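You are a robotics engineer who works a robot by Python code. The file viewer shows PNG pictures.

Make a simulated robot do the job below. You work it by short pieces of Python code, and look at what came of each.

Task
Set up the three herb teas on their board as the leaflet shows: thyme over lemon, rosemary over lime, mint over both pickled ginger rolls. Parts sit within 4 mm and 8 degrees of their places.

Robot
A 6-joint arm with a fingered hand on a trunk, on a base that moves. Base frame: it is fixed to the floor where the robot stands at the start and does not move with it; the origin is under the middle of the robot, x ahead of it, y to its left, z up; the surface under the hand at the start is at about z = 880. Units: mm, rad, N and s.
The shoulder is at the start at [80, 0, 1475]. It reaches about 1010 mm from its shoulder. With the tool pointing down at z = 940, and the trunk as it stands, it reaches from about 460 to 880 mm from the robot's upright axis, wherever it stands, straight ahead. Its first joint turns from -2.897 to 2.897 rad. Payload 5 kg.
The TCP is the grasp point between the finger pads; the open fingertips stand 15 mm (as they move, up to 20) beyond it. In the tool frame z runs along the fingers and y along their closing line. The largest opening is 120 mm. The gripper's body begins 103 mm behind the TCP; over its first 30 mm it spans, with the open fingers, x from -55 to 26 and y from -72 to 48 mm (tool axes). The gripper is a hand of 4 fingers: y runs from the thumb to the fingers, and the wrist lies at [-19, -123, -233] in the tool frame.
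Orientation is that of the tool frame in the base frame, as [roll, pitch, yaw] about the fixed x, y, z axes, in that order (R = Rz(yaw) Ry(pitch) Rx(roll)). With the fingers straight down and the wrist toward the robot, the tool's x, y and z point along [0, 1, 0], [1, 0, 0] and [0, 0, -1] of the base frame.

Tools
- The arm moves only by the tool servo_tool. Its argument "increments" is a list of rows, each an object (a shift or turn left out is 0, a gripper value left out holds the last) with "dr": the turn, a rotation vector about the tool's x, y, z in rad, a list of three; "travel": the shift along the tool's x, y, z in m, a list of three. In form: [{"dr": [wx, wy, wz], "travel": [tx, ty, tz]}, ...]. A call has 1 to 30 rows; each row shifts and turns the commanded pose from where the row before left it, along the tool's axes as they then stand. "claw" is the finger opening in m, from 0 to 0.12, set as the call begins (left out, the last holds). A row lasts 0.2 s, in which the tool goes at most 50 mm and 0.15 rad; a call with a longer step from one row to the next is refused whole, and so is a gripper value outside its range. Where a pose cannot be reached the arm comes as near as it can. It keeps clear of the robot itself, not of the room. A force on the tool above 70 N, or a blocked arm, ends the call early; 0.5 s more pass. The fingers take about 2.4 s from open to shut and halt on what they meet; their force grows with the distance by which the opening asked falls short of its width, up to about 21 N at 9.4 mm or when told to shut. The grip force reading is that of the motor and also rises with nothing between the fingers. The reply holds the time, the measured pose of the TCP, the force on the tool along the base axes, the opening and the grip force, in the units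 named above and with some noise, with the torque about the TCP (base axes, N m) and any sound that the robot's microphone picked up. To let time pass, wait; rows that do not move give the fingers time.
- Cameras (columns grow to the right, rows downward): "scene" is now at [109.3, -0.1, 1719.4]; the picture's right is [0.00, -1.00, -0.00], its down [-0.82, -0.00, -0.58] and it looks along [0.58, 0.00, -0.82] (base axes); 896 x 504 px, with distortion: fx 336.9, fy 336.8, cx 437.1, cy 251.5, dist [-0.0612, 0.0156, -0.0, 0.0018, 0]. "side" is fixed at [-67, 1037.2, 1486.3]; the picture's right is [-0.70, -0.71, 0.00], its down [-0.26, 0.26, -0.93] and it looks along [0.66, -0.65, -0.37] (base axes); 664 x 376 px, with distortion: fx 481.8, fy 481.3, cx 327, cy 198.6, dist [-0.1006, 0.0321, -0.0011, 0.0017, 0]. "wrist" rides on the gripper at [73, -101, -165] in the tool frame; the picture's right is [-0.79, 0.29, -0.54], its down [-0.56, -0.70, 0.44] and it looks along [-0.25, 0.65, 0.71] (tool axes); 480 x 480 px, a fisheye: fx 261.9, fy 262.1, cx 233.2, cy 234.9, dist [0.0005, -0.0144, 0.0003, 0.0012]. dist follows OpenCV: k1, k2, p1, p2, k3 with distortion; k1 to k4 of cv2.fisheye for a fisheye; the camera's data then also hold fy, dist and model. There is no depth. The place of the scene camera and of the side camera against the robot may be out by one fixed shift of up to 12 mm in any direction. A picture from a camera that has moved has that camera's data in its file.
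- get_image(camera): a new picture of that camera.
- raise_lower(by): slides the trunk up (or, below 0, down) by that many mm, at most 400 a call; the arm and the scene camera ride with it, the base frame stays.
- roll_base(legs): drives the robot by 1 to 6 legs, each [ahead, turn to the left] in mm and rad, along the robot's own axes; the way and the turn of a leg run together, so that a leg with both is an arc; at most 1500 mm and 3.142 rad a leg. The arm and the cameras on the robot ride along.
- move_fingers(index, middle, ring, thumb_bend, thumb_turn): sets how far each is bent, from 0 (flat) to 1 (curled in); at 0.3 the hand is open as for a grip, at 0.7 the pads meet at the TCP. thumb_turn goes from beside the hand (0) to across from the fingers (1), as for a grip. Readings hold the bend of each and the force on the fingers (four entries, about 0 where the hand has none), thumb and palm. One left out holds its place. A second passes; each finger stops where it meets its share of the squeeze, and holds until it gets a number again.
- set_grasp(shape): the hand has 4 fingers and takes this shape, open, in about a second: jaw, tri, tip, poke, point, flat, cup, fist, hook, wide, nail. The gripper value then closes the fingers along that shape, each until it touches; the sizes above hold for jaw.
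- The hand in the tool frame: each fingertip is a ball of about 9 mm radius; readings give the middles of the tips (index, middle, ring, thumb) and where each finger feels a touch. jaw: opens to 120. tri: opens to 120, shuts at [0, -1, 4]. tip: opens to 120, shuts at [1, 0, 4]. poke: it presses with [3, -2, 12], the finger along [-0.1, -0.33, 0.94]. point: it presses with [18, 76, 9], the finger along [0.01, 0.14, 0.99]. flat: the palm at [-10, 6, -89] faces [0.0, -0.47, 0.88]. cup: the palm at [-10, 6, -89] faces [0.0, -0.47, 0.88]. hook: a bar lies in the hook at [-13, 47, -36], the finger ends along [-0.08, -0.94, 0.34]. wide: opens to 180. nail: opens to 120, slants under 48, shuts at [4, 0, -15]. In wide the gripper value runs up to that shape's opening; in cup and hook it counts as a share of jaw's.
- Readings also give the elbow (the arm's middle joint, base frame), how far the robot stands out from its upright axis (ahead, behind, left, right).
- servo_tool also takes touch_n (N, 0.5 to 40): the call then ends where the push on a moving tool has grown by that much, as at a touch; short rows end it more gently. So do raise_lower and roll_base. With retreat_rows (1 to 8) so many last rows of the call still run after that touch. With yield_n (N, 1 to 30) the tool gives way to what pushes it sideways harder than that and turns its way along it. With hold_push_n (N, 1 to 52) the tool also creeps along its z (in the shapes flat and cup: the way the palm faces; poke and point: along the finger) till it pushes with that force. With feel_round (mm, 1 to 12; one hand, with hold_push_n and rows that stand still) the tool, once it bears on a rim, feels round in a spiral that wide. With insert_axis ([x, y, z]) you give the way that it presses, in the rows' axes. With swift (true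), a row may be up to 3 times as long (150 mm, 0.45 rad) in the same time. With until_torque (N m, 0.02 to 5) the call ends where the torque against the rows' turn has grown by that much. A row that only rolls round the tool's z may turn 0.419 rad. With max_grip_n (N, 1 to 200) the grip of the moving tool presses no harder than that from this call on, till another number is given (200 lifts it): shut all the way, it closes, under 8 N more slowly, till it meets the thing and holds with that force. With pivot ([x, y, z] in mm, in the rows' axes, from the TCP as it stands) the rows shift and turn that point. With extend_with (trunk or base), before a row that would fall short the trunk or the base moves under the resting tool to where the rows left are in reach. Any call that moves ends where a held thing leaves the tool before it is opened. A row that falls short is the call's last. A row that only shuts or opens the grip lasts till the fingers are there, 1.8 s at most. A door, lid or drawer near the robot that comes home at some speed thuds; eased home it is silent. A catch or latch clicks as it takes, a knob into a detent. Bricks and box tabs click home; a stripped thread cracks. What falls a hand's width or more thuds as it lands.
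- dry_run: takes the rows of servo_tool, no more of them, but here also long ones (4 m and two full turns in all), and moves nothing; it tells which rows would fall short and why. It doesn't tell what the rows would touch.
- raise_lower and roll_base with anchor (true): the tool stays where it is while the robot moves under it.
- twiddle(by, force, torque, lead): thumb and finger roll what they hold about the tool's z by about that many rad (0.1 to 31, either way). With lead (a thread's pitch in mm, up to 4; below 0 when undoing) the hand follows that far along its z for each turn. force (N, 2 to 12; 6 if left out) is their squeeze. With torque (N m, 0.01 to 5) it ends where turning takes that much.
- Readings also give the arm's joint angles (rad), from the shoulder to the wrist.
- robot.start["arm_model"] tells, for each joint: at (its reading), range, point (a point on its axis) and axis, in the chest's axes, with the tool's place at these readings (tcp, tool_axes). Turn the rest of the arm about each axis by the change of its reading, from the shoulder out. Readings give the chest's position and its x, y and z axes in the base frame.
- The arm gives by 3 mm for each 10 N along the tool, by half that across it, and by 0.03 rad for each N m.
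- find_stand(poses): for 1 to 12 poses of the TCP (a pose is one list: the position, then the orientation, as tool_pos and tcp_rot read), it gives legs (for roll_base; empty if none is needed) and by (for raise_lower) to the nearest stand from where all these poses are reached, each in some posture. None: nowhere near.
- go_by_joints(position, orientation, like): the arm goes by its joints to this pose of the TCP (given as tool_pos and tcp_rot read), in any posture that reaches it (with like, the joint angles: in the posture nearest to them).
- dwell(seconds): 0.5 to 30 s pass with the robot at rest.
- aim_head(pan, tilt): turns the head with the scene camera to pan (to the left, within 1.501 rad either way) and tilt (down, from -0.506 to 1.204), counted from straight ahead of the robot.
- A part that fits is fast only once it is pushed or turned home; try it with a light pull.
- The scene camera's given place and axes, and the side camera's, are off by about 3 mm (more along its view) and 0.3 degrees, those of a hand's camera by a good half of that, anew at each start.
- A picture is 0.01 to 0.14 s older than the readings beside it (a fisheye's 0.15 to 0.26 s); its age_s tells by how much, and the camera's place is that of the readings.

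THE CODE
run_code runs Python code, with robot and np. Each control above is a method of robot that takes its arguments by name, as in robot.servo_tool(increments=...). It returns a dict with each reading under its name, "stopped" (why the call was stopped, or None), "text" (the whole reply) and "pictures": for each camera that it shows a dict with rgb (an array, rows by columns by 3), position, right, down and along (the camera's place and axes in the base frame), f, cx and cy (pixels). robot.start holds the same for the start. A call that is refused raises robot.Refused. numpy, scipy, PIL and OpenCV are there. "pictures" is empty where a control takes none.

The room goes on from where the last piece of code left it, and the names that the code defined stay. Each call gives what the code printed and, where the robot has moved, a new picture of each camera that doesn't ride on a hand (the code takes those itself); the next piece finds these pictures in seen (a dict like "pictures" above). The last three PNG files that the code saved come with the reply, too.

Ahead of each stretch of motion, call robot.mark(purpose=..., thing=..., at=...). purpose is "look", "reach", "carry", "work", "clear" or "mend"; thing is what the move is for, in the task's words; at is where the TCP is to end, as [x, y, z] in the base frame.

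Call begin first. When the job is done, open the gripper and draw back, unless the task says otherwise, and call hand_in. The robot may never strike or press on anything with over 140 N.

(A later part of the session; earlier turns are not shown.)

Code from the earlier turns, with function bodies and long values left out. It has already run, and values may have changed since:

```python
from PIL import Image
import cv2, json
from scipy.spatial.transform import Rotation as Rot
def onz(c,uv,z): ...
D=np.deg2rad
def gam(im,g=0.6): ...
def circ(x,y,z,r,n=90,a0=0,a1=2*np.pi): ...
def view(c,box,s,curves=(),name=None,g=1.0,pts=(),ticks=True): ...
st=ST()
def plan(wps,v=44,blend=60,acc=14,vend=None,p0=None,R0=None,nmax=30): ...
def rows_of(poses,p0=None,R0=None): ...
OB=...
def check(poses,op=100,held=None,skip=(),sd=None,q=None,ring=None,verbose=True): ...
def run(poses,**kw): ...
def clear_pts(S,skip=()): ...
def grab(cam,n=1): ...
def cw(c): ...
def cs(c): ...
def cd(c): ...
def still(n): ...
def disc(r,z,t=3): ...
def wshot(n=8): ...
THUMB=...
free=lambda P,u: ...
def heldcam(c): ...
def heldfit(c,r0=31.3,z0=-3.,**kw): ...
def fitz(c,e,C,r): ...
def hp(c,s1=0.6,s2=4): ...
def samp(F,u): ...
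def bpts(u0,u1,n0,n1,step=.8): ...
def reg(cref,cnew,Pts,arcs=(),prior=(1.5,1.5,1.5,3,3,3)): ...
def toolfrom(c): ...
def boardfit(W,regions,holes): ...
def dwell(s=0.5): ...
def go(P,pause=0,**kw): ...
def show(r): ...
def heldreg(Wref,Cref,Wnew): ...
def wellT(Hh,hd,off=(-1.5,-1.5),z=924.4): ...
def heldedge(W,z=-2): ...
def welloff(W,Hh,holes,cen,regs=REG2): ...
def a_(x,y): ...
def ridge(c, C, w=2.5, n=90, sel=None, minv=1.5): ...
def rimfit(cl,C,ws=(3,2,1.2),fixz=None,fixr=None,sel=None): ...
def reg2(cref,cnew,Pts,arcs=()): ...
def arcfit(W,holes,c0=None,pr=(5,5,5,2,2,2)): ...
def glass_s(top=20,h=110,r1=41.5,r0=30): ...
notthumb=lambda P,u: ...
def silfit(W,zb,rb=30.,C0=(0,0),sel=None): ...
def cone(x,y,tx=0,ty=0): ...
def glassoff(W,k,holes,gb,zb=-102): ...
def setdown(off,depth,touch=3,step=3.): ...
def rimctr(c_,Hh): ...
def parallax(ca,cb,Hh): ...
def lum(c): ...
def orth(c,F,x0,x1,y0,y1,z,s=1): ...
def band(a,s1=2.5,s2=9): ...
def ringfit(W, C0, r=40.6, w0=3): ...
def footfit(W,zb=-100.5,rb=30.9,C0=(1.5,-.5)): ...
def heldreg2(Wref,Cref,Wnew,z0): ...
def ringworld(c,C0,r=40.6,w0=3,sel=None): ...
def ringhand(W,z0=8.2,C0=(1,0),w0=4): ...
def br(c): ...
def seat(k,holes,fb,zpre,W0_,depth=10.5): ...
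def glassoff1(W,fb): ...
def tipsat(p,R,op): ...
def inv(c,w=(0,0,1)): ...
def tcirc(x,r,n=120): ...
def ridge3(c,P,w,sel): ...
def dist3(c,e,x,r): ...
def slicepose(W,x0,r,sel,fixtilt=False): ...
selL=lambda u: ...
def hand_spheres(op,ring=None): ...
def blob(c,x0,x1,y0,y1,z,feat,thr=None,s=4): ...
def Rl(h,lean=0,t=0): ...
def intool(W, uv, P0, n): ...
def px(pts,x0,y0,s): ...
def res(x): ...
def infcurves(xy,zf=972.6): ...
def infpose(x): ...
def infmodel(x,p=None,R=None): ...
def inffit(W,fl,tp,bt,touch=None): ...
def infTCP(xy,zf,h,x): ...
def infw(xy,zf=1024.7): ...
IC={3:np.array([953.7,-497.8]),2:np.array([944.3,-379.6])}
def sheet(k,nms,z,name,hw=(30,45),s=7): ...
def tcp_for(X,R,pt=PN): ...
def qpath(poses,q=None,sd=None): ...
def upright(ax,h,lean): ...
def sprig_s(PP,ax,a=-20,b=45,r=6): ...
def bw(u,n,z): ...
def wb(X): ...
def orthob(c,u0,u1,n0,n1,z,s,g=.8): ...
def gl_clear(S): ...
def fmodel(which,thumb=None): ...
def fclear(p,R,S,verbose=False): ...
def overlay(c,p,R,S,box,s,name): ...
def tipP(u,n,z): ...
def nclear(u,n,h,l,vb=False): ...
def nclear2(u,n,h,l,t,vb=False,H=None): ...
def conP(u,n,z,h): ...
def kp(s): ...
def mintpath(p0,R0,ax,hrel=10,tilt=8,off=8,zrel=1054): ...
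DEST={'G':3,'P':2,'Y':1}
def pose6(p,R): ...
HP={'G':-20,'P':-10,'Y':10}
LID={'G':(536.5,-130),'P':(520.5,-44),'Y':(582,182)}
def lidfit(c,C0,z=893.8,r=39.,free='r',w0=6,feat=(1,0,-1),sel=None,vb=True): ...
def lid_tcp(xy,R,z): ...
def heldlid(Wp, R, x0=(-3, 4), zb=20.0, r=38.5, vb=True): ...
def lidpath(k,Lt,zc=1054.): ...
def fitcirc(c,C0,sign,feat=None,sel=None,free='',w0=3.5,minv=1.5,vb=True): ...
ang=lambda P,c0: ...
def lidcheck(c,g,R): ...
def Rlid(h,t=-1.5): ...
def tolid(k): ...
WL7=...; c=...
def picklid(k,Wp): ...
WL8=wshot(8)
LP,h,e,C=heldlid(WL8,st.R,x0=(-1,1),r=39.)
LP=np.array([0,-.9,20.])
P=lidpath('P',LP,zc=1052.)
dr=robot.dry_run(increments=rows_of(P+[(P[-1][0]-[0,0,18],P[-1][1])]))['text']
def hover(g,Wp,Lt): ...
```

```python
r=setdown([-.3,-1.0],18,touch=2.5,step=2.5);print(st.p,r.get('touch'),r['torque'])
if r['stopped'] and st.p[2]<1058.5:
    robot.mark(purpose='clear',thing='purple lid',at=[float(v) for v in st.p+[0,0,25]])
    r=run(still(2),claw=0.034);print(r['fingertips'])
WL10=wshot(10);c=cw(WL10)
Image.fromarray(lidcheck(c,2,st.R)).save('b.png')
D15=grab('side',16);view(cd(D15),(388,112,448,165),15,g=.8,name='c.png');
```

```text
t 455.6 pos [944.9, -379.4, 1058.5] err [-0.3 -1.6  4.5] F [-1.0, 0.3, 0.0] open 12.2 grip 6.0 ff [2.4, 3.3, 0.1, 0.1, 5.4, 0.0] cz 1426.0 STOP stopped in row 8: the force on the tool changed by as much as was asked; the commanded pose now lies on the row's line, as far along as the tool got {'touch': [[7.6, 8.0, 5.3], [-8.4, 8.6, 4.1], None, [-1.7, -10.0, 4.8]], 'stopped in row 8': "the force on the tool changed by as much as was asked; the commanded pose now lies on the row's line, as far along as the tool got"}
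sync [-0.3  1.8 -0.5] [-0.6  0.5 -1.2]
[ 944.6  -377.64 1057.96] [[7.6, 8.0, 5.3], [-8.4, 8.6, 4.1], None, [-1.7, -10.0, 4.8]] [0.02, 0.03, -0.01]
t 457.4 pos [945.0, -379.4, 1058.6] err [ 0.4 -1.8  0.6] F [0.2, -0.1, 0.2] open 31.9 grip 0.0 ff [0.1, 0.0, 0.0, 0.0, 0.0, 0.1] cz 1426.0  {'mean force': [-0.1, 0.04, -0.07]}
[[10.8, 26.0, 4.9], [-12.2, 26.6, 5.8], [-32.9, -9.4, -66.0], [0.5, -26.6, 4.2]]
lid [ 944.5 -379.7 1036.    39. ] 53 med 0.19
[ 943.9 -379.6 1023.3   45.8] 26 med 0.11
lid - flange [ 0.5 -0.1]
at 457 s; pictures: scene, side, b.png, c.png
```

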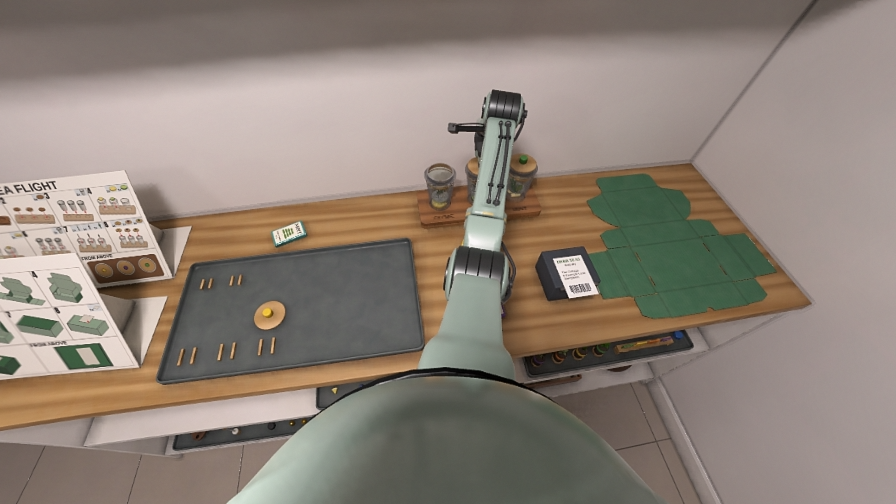

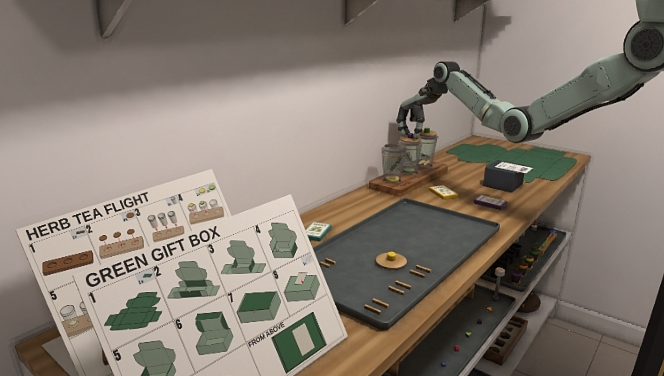

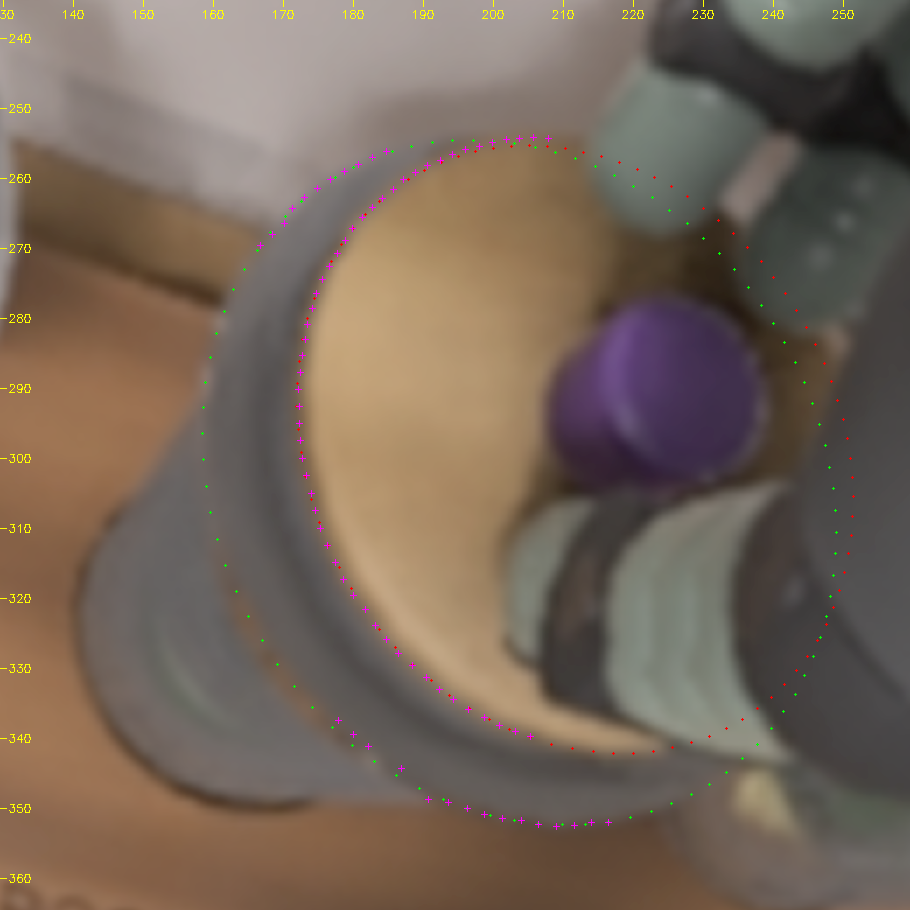

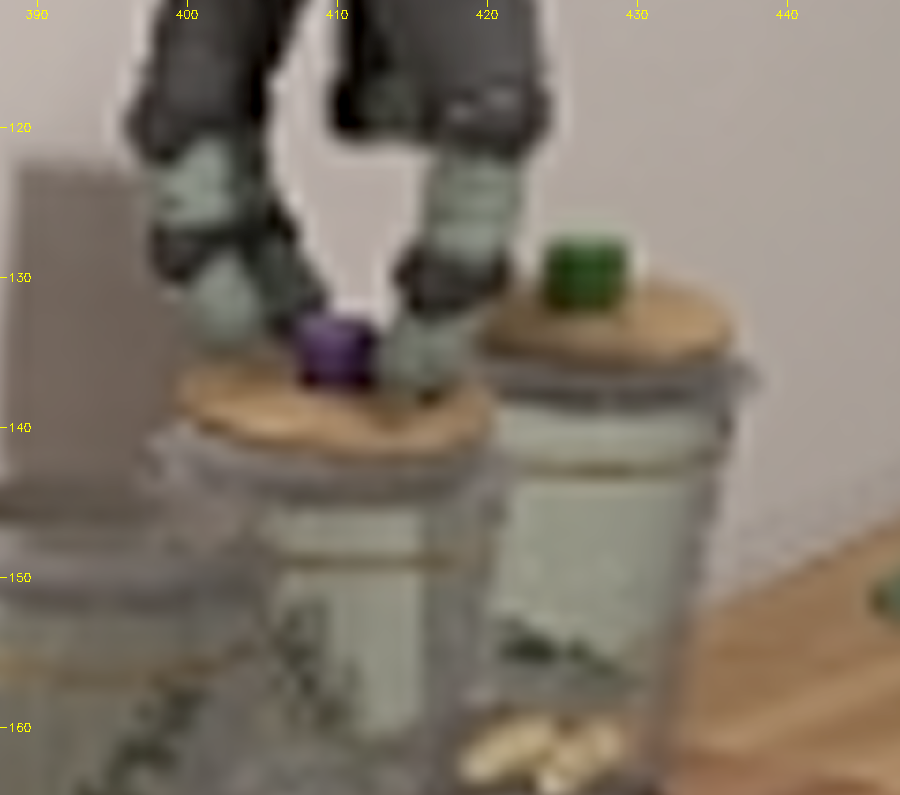

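```python
OB['lidP']=(*IC[2],40,1041);OB['knobP']=(*IC[2],12,1056)
LID['Y']=(581.,182.);HP['Y']=8
P=tolid('Y')
check(P[2:],op=36,ring=False);print([ (p-st.p).round(0).tolist() for p,R in P[:5]])
dr=robot.dry_run(increments=rows_of(P+[(P[-1][0]-[0,0,24],P[-1][1])]))['text'];print(dr[:40])
if dr.startswith('every'):
    robot.mark(purpose='reach',thing='yellow lid',at=[*LID['Y'],914.])
    r=go(P,pause=1)
    WL11=wshot(10);c=cw(WL11)
    CY,eY=lidfit(c,LID['Y'],z=893.5,r=39,free='r',sel=lambda P_,u: cv2.pointPolygonTest(np.array(THUMB,np.float32),(float(u[0]),float(u[1])),True)<-3)
    view(c,(140,235,280,360),7,[circ(*CY),circ(*CY[:2],911.5,11)],pts=eY,name='b.png',g=.7)
    S15=grab('scene',12);view(S15,(415,145,545,230),9,name='a.png',g=.8)
```

```text
19 rows; ik err 0.0 q4 1.25..1.98 q6 -1.67..-1.42 q2min 0.26 dqmax 0.13 | near: {'hand-lidY': (27, 18), 'hand-knobY': (16, 18), 'hand-lidP': (34, 0), 'hand-knobP': (21, 0), 'hand-wall': (31, 0)}
[[0.0, 0.0, 6.0], [0.0, 0.0, 18.0], [-8.0, 13.0, 32.0], [-28.0, 42.0, 31.0], [-51.0, 79.0, 31.0]]
every row is in reach
fingertips at the 
t 461.9 pos [580.9, 183.1, 935.1] err [ 1.   1.3 -0.9] F [0.7, 0.2, 0.0] open 31.9 grip 0.0 ff [0.0, 0.1, 0.0, 0.0, 0.1, 0.1] cz 1426.0  
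lid [576.8 185.8 893.5  39. ] 85 med 0.10
at 462 s; pictures: scene, side, b.png, a.png
```

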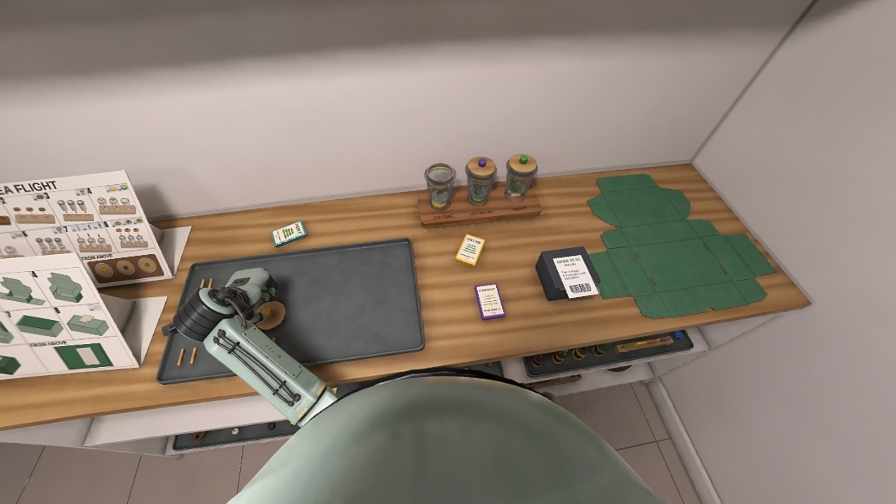

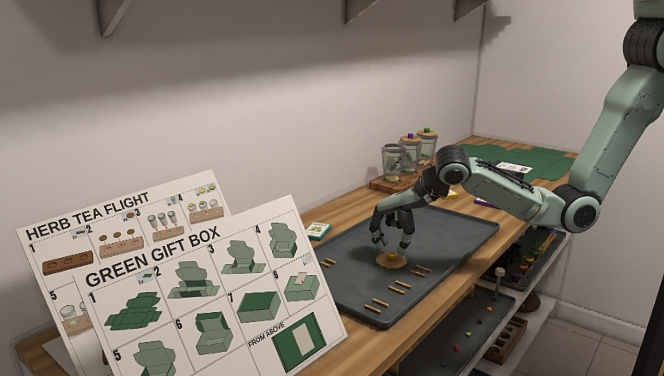

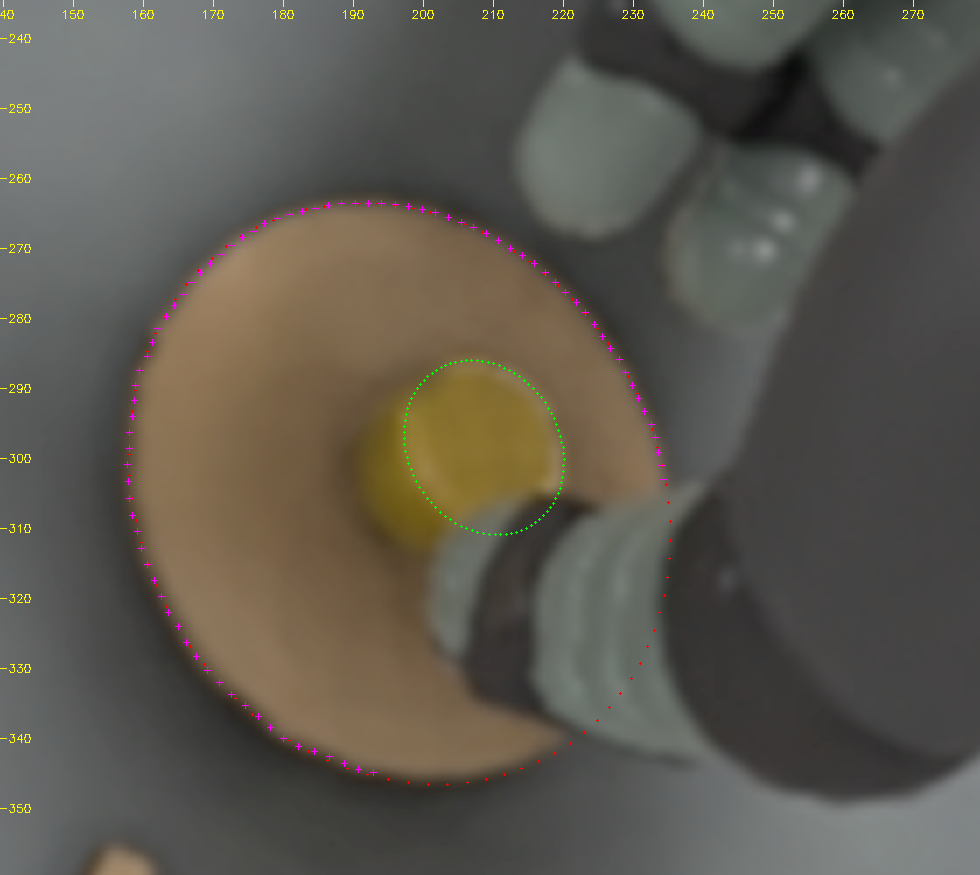

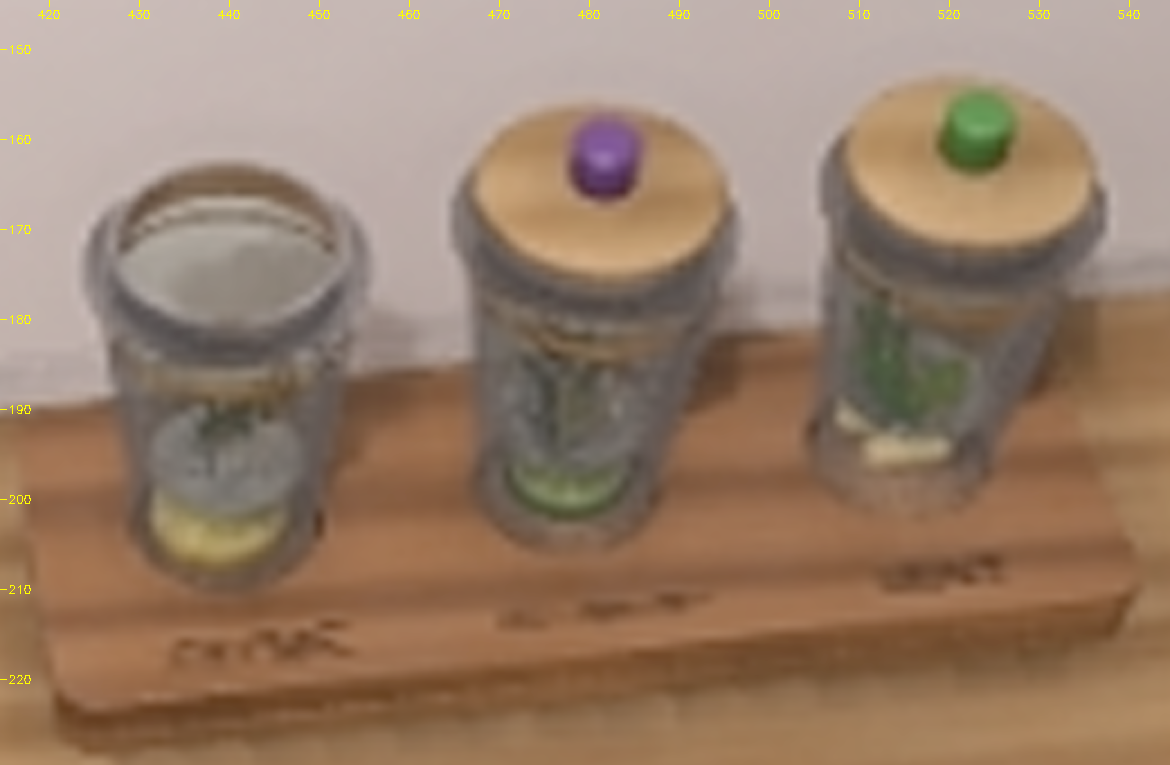

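```python
LID['Y']=tuple(CY[:2])
r=picklid('Y',WL11)
WL12=wshot(8)
LY,h,e,C=heldlid(WL12,st.R,x0=(0,-1),r=39.)
view(h,(150,220,290,350),7,[circ(*C)],pts=e,name='b.png',g=.7);
```

```text
lid [576.8 185.8 893.5  39. ] 85 med 0.10
tool-cmd [ 1.3  1.4 -0.7] lid [576. 185.]
t 463.2 pos [574.0, 184.1, 912.5] err [-0.9 -0.7 -1.3] F [0.3, -0.7, -0.2] open 31.9 grip 0.1 ff [0.0, 0.0, 0.0, 0.0, 0.0, 0.1] cz 1426.0  
[[10.8, 26.0, 4.9], [-12.2, 26.6, 5.8], [-32.9, -9.4, -66.0], [0.5, -26.6, 4.2]] None
t 464.5 pos [574.1, 184.2, 912.7] err [-0.8 -0.6 -1.1] F [-0.2, 0.4, 0.4] open 11.0 grip 5.9 ff [0.7, 2.3, 0.0, 0.1, 2.7, 0.0] cz 1426.0  {'mean force': [0.39, -0.1, 0.34], 'touch': [[4.8, 7.6, 4.7], [-9.2, 11.7, 4.7], None, [-2.4, -8.9, 4.2]]}
[[11.2, 11.1, 5.1], [-12.0, 19.2, 5.4], [-32.9, -9.4, -66.0], [0.2, -17.3, 3.5]] [[4.8, 7.6, 4.7], [-9.2, 11.7, 4.7], None, [-2.4, -8.9, 4.2]]
t 465.6 pos [574.8, 184.5, 933.6] err [-0.1 -0.3 -0.2] F [0.3, 0.3, 0.3] open 10.1 grip 6.0 ff [1.8, 5.1, 0.0, 0.1, 5.9, 0.0] cz 1426.0  {'touch': [[3.6, 7.4, 5.3], [-10.1, 12.0, 4.8], None, [-2.3, -7.8, 4.3]]}
[[11.2, 11.1, 5.1], [-12.0, 19.2, 5.4], [-32.8, -7.2, -75.8], [1.8, -14.9, 4.0]] [[3.6, 7.4, 5.3], [-10.1, 12.0, 4.8], None, [-2.3, -7.8, 4.3]]
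lid [  1.8  -3.7 -19.2  39. ] 53 med 0.24
tool [-3.9  0.8 19.2] tilted fit [-4.7  2.4 21.2] [-0.2 -3.5] med 0.10
at 466 s; pictures: scene, side, b.png
```

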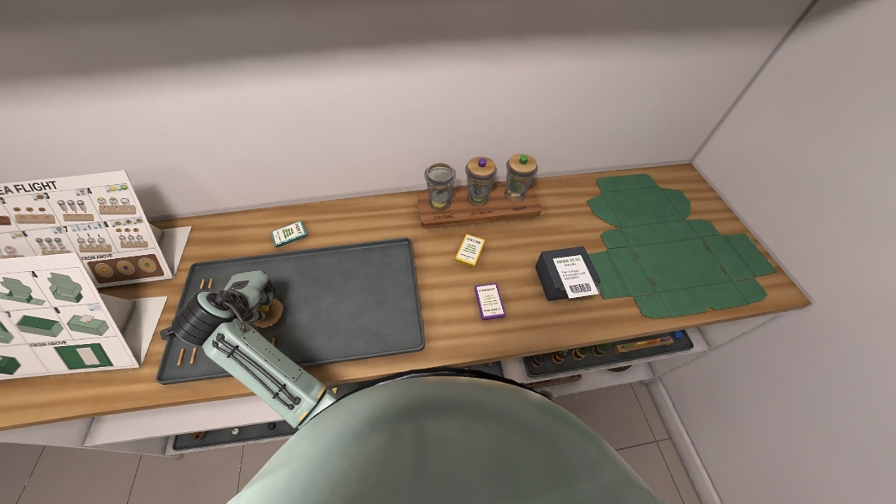

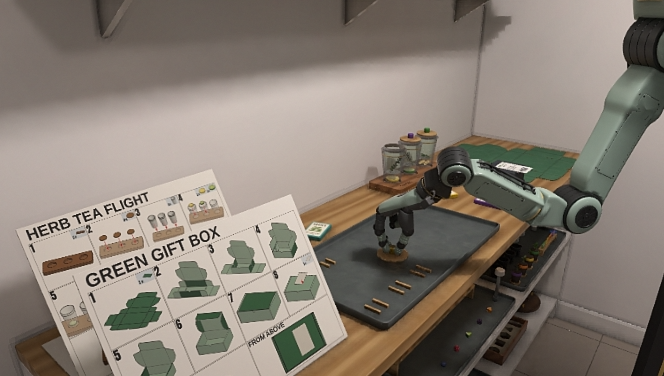

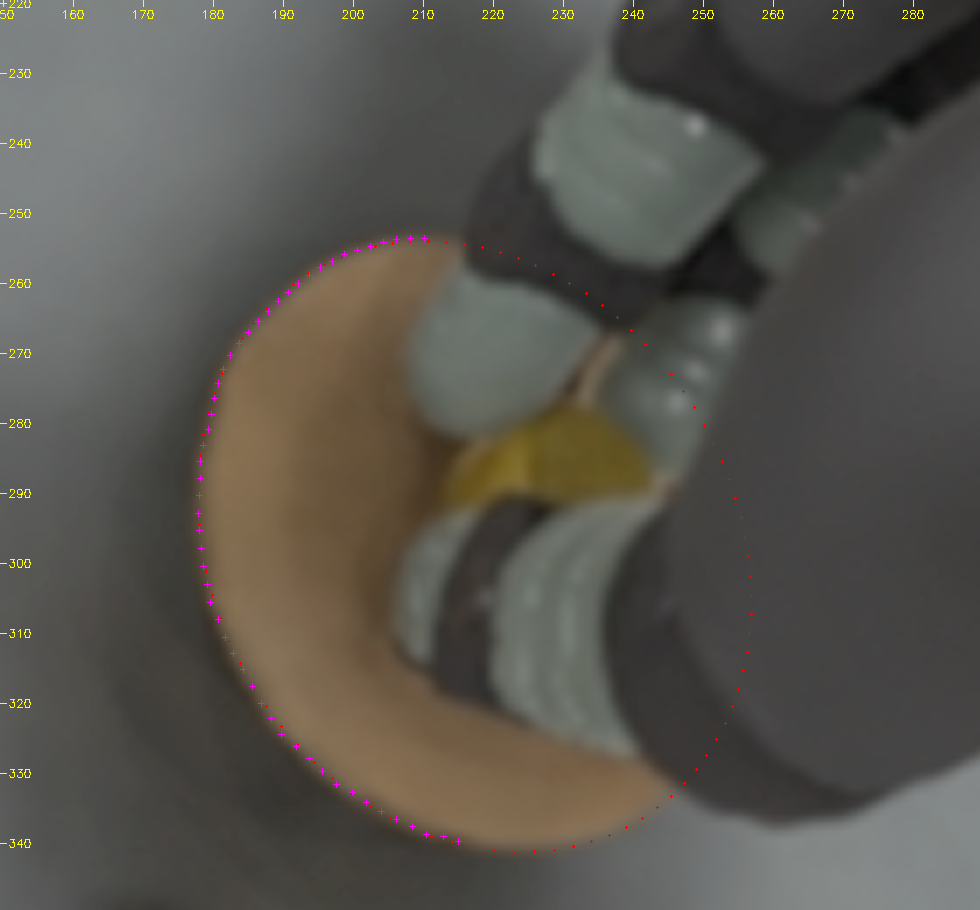

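```python
r=dwell(1.0);show(r);print(r['fingertips'],r.get('touch'))
WL13=wshot(8)
LY2,h,e,C=heldlid(WL13,st.R,x0=(-4,1),r=39.)
for k in('lidY','knobY'): OB.pop(k,None)
LY=np.array([-4.3,1.6,20.2]);IC[1]=np.array([928.3,-262.3])
P=lidpath('Y',LY,zc=1052.)
check(P,op=14,held=disc(39,27),ring=False)
dr=robot.dry_run(increments=rows_of(P+[(P[-1][0]-[0,0,18],P[-1][1])]))['text'];print(dr[:40])
```

```text
t 466.6 pos [574.9, 184.6, 933.5] err [-0.  -0.2 -0.3] F [0.1, 1.2, -0.7] open 9.5 grip 5.8 ff [1.6, 5.3, 0.0, 0.0, 5.9, 0.0] cz 1426.0  {'mean force': [0.01, 0.07, -0.36], 'touch': [[3.8, 7.7, 4.8], [-9.8, 11.9, 5.4], None, [-1.7, -8.2, 4.1]]}
[[11.7, 11.4, 3.6], [-12.0, 19.2, 5.4], [-32.8, -6.0, -77.8], [-0.1, -15.2, 3.6]] [[3.8, 7.7, 4.8], [-9.8, 11.9, 5.4], None, [-1.7, -8.2, 4.1]]
lid [  2.2  -3.9 -20.2  39. ] 57 med 0.20
tool [-4.2  1.1 20.2] tilted fit [-4.7  1.8 20. ] [-1.5 -3.1] med 0.10
18 rows; ik err 0.0 q4 1.35..1.96 q6 -1.68..-1.44 q2min 0.26 dqmax 0.09 | near: {'hand-G1': (32, 17), 'hand-C1': (24, 17), 'held-G1': (16, 17), 'held-C1': (7, 17), 'held-top': (30, 0)}
every row is in reach
fingertips at the
at 467 s; pictures: scene, side
```

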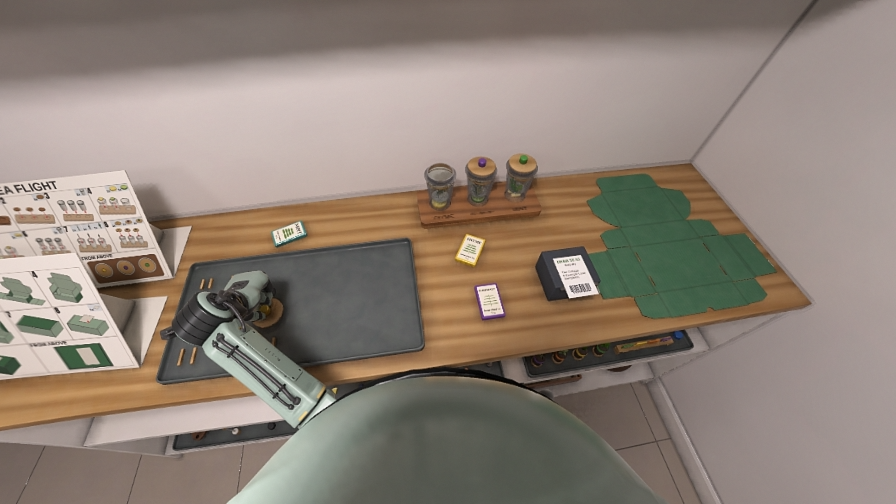

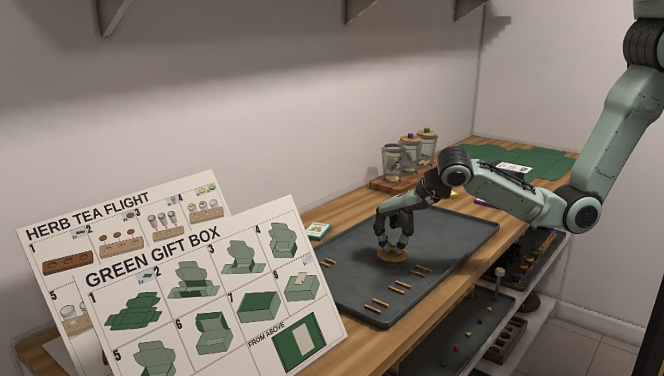

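```python
r=go(P,pause=1);print(r['fingertips'],r.get('touch'))
WL14=wshot(12);hover(1,WL14,LY)
D16=grab('side',16);view(cd(D16),(372,112,448,180),12,g=.8,name='c.png');
```

```text
t 470.9 pos [926.2, -258.9, 1072.4] err [ 0.  -0.9  0.2] F [0.2, 0.0, -0.5] open 9.5 grip 3.8 ff [1.0, 4.7, 0.0, 0.0, 4.8, 0.0] cz 1426.0  {'touch': [[3.7, 7.8, 4.9], [-9.9, 11.9, 5.0], None, [-2.8, -7.4, 3.6]]}
[[11.4, 10.0, 6.0], [-12.0, 19.2, 5.4], [-32.8, -6.7, -74.7], [-1.7, -15.8, 3.5]] [[3.7, 7.8, 4.9], [-9.9, 11.9, 5.0], None, [-2.8, -7.4, 3.6]]
lid [  1.3  -4.8 -20.4  39. ] 58 med 0.20
tool [-4.8  0.8 20.4] tilted fit [-5.3  1.4 19.8] [-2.3 -3.4] med 0.09
[ 927.7 -260.9 1033.3   34.7] 38 med 0.20
[ 929.5 -262.9 1023.3   45.9] 27 med 0.12
tool-cmd [ 0.2 -0.5  0.2] lid centre [ 928.6 -262.8 1052.2] collar-lid [-0.8  1.8] flange-lid [ 1.  -0.1]
at 471 s; pictures: scene, side, b.png, c.png
```

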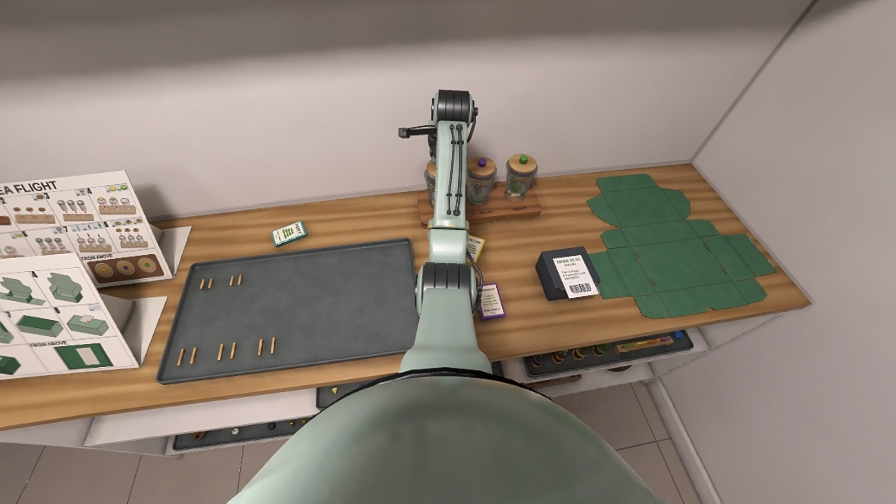

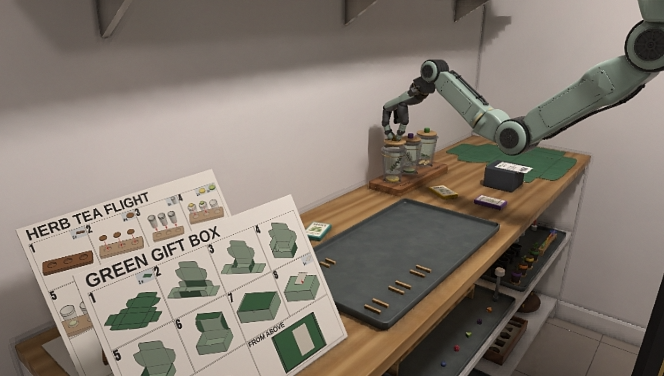

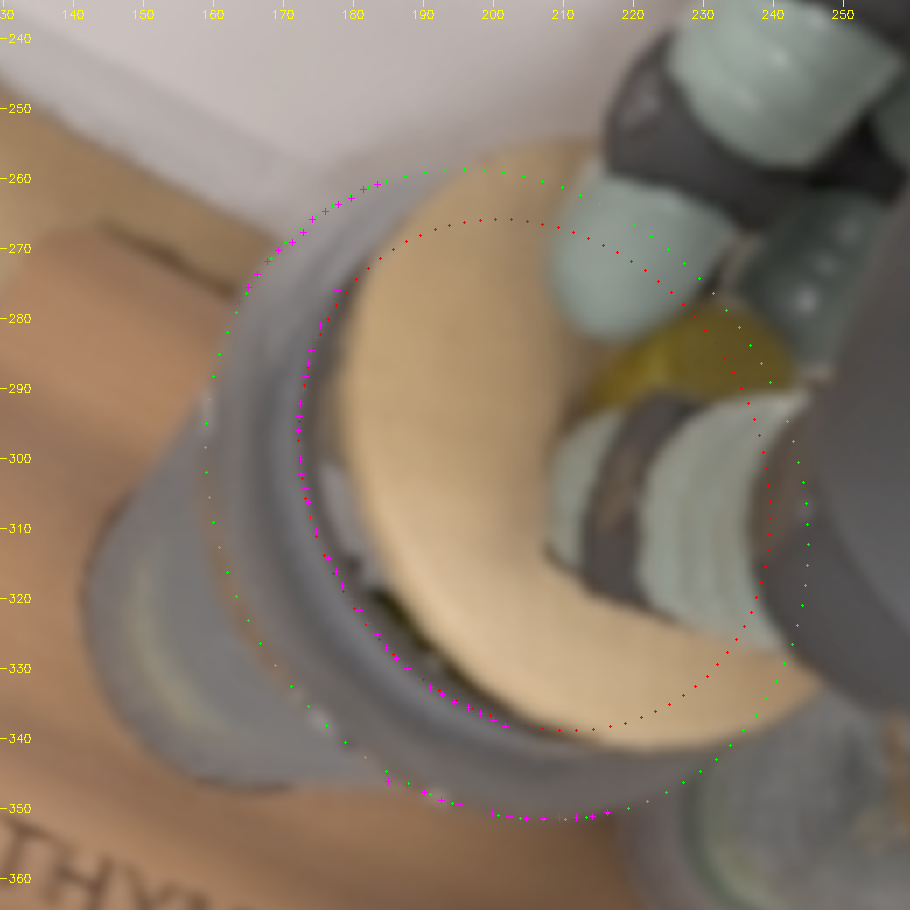

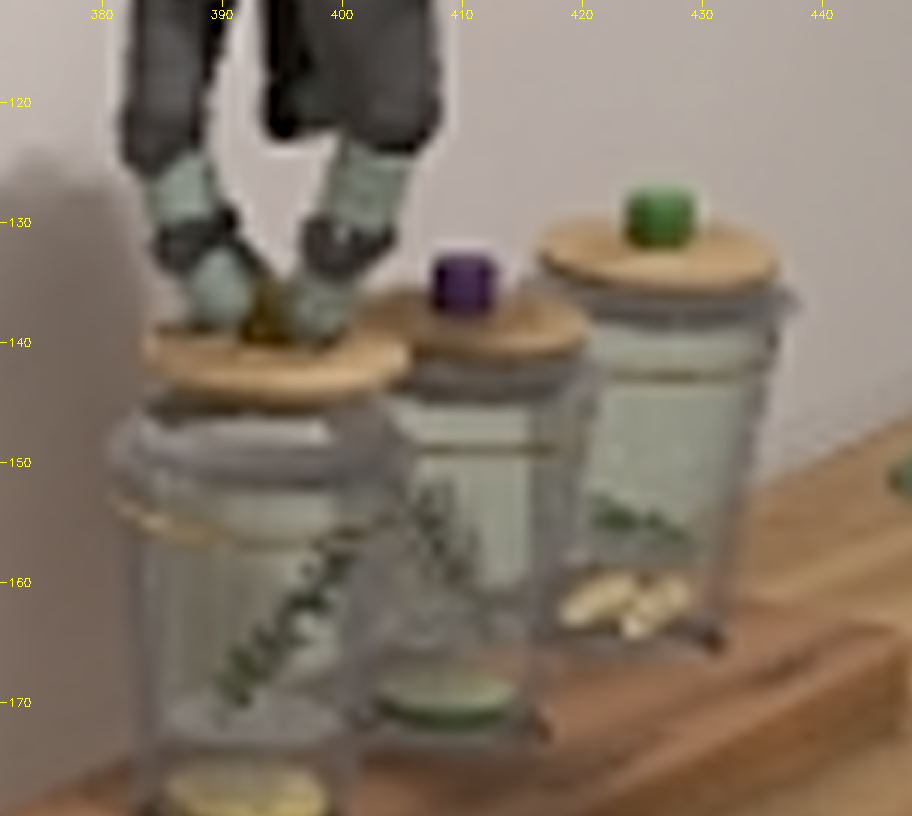

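```python
r=setdown([-.6,-.7],18,touch=2.5,step=2.5);print(st.p,r.get('touch'),r['torque'])
if r['stopped'] and st.p[2]<1058.8:
    robot.mark(purpose='clear',thing='yellow lid',at=[float(v) for v in st.p+[0,0,25]])
    r=run(still(2),claw=0.038);print(r['fingertips'])
WL15=wshot(10);c=cw(WL15)
Image.fromarray(lidcheck(c,1,st.R)).save('b.png')
D16=grab('side',16);view(cd(D16),(372,112,448,180),12,g=.8,name='c.png');
```

```text
t 473.1 pos [926.3, -259.2, 1058.1] err [-0.5 -1.9  3.9] F [-0.1, -0.6, 0.7] open 10.3 grip 4.7 ff [1.4, 4.8, 0.0, 0.0, 5.0, 0.0] cz 1426.0 STOP stopped in row 9: the force on the tool changed by as much as was asked; the commanded pose now lies on the row's line, as far along as the tool got {'touch': [[3.8, 8.0, 4.6], [-10.3, 12.7, 4.9], None, [-3.0, -7.7, 4.5]], 'stopped in row 9': "the force on the tool changed by as much as was asked; the commanded pose now lies on the row's line, as far along as the tool got"}
sync [-0.1  0.7 -0.4] [-0.1 -1.2  1.5]
[ 926.2  -258.45 1057.65] [[3.8, 8.0, 4.6], [-10.3, 12.7, 4.9], None, [-3.0, -7.7, 4.5]] [-0.01, -0.01, -0.01]
t 475.0 pos [926.7, -259.2, 1057.7] err [ 0.5 -0.7  0. ] F [-1.1, -0.3, 0.2] open 38.3 grip 0.1 ff [0.0, 0.0, 0.0, 0.1, 0.0, 0.1] cz 1426.0  {'mean force': [0.0, -0.05, 0.47]}
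[[11.2, 28.1, 5.5], [-11.0, 28.4, 3.1], [-32.8, -7.8, -65.2], [-0.6, -30.4, 4.1]]
lid [ 928.1 -263.  1036.    39. ] 50 med 0.11
[ 928.5 -263.1 1023.3   45.8] 25 med 0.13
lid - flange [-0.4  0.1]
at 475 s; pictures: scene, side, b.png, c.png
```

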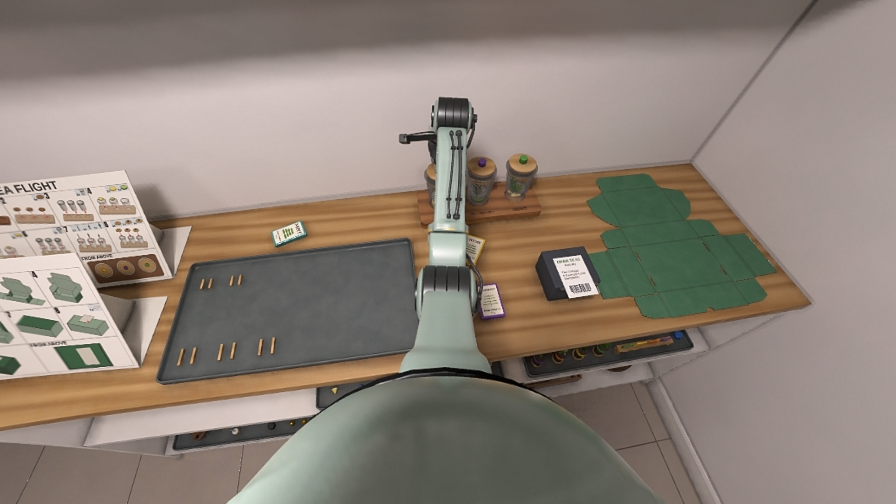

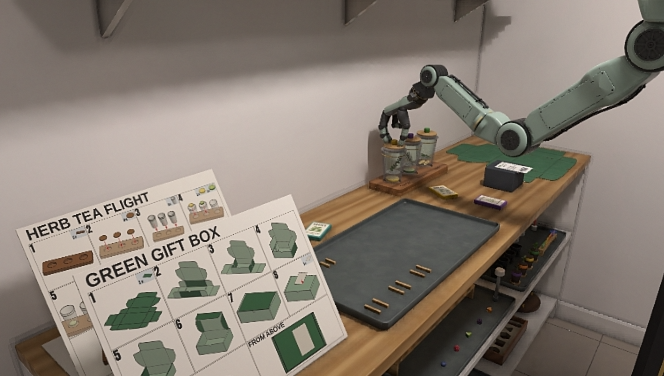

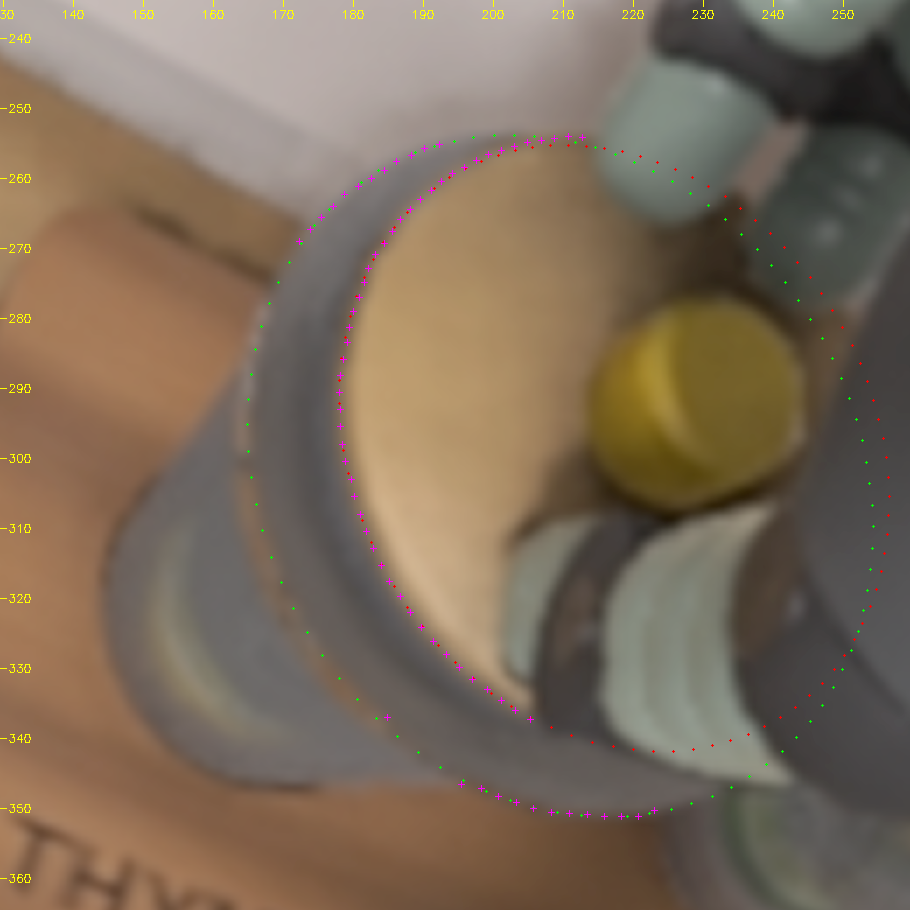

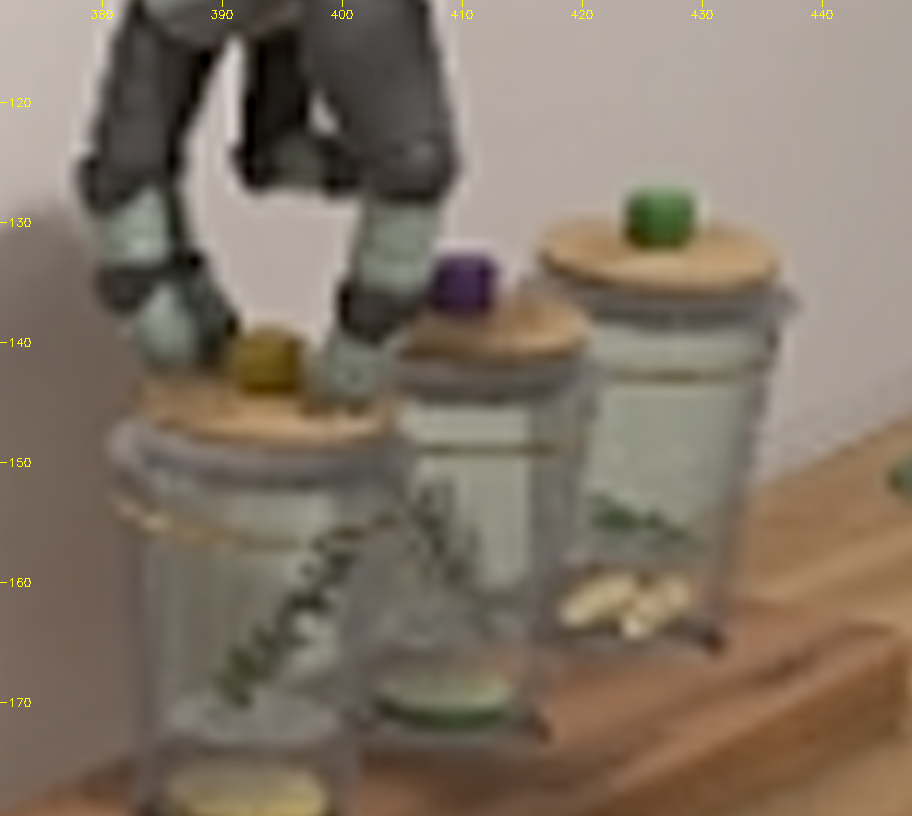

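```python
OB['lidY']=(*IC[1],40,1041);OB['knobY']=(*IC[1],12,1056)
pe=np.array([770.,-150,1092]);Re=Rl(-20,0,D(-8))
up=[(st.p+[0,0,6],st.R)]
P=up+plan([(st.p+[0,0,34],st.R,14),(pe,Re,0)],v=40,acc=12,vend=10,p0=up[0][0],R0=st.R)
for i,(p,R) in enumerate(P[:6]):
    op=min(110,38+50*.2*(i+1));hs=hand_spheres(op,False);print(i,op,{k:round(float(v)) for k,v in clear_pts(np.c_[hs[:,:3]@R.T+p,hs[:,3]]).items() if v<30})
check(P[3:],op=110,ring=False)
dr=robot.dry_run(increments=rows_of(P))['text'];print(dr[:40])
```

```text
0 48.0 {'G1': 23, 'C1': 15, 'lidY': 8, 'knobY': 11, 'wall': 28}
1 58.0 {'C1': 25, 'lidY': 18, 'knobY': 20, 'wall': 26}
2 68.0 {'knobY': 29}
3 78.0 {'knobY': 24}
4 88.0 {}
5 98.0 {}
7 rows; ik err 0.0 q4 1.55..2.01 q6 -1.73..-1.55 q2min 0.43 dqmax 0.14 | near: {'hand-knobY': (29, 0)}
every row is in reach
fingertips at the
at 475 s; pictures: scene, side
```

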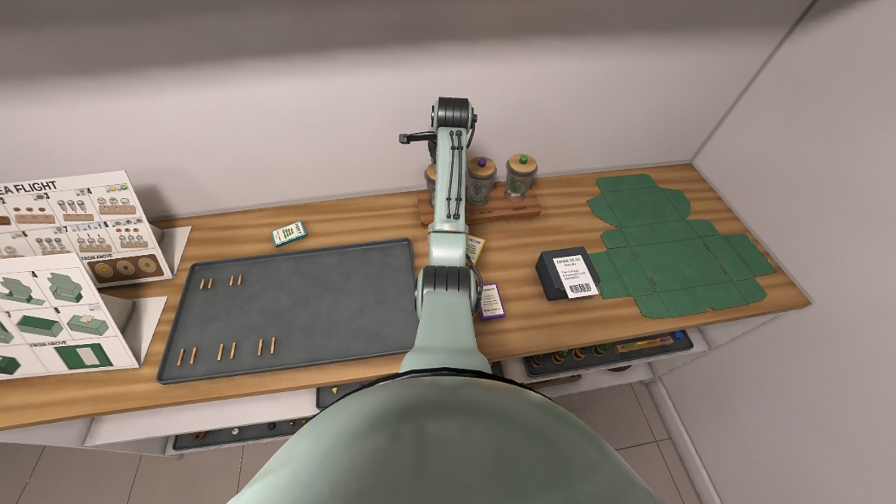

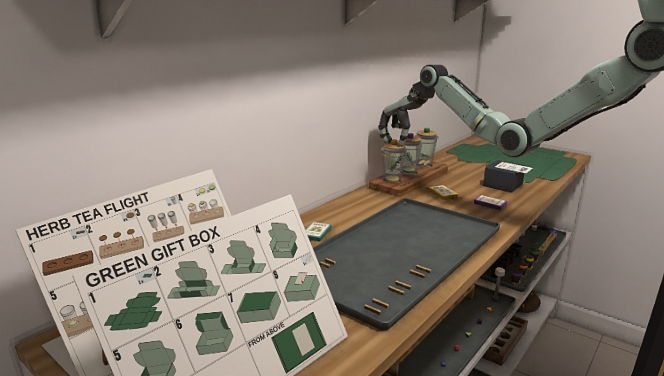

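```python
robot.mark(purpose='clear',thing='yellow lid',at=[float(v) for v in pe])
r=go(P,pause=1,claw=0.11)
WZ=wshot(12);Image.fromarray(cv2.resize(gam(WZ['rgb'],.85),None,fx=2.2,fy=2.2,interpolation=cv2.INTER_CUBIC)).save('a.png')
SZ=grab('scene',20);DZ=grab('side',20)
a=view(SZ,(415,145,545,230),7,g=.8);b=view(DZ,(365,118,455,203),7,g=.8)
Image.fromarray(np.hstack([a,b])).save('b.png')
view(SZ,(0,165,170,300),7,name='c.png');
```

```text
t 477.5 pos [770.4, -149.7, 1091.1] err [ 0.4  0.3 -0.9] F [-0.1, -0.7, 0.8] open 110.3 grip 0.0 ff [0.0, 0.0, 0.0, 0.1, 0.1, 0.1] cz 1426.0
at 477 s; pictures: scene, side, a.png, b.png, c.png
```

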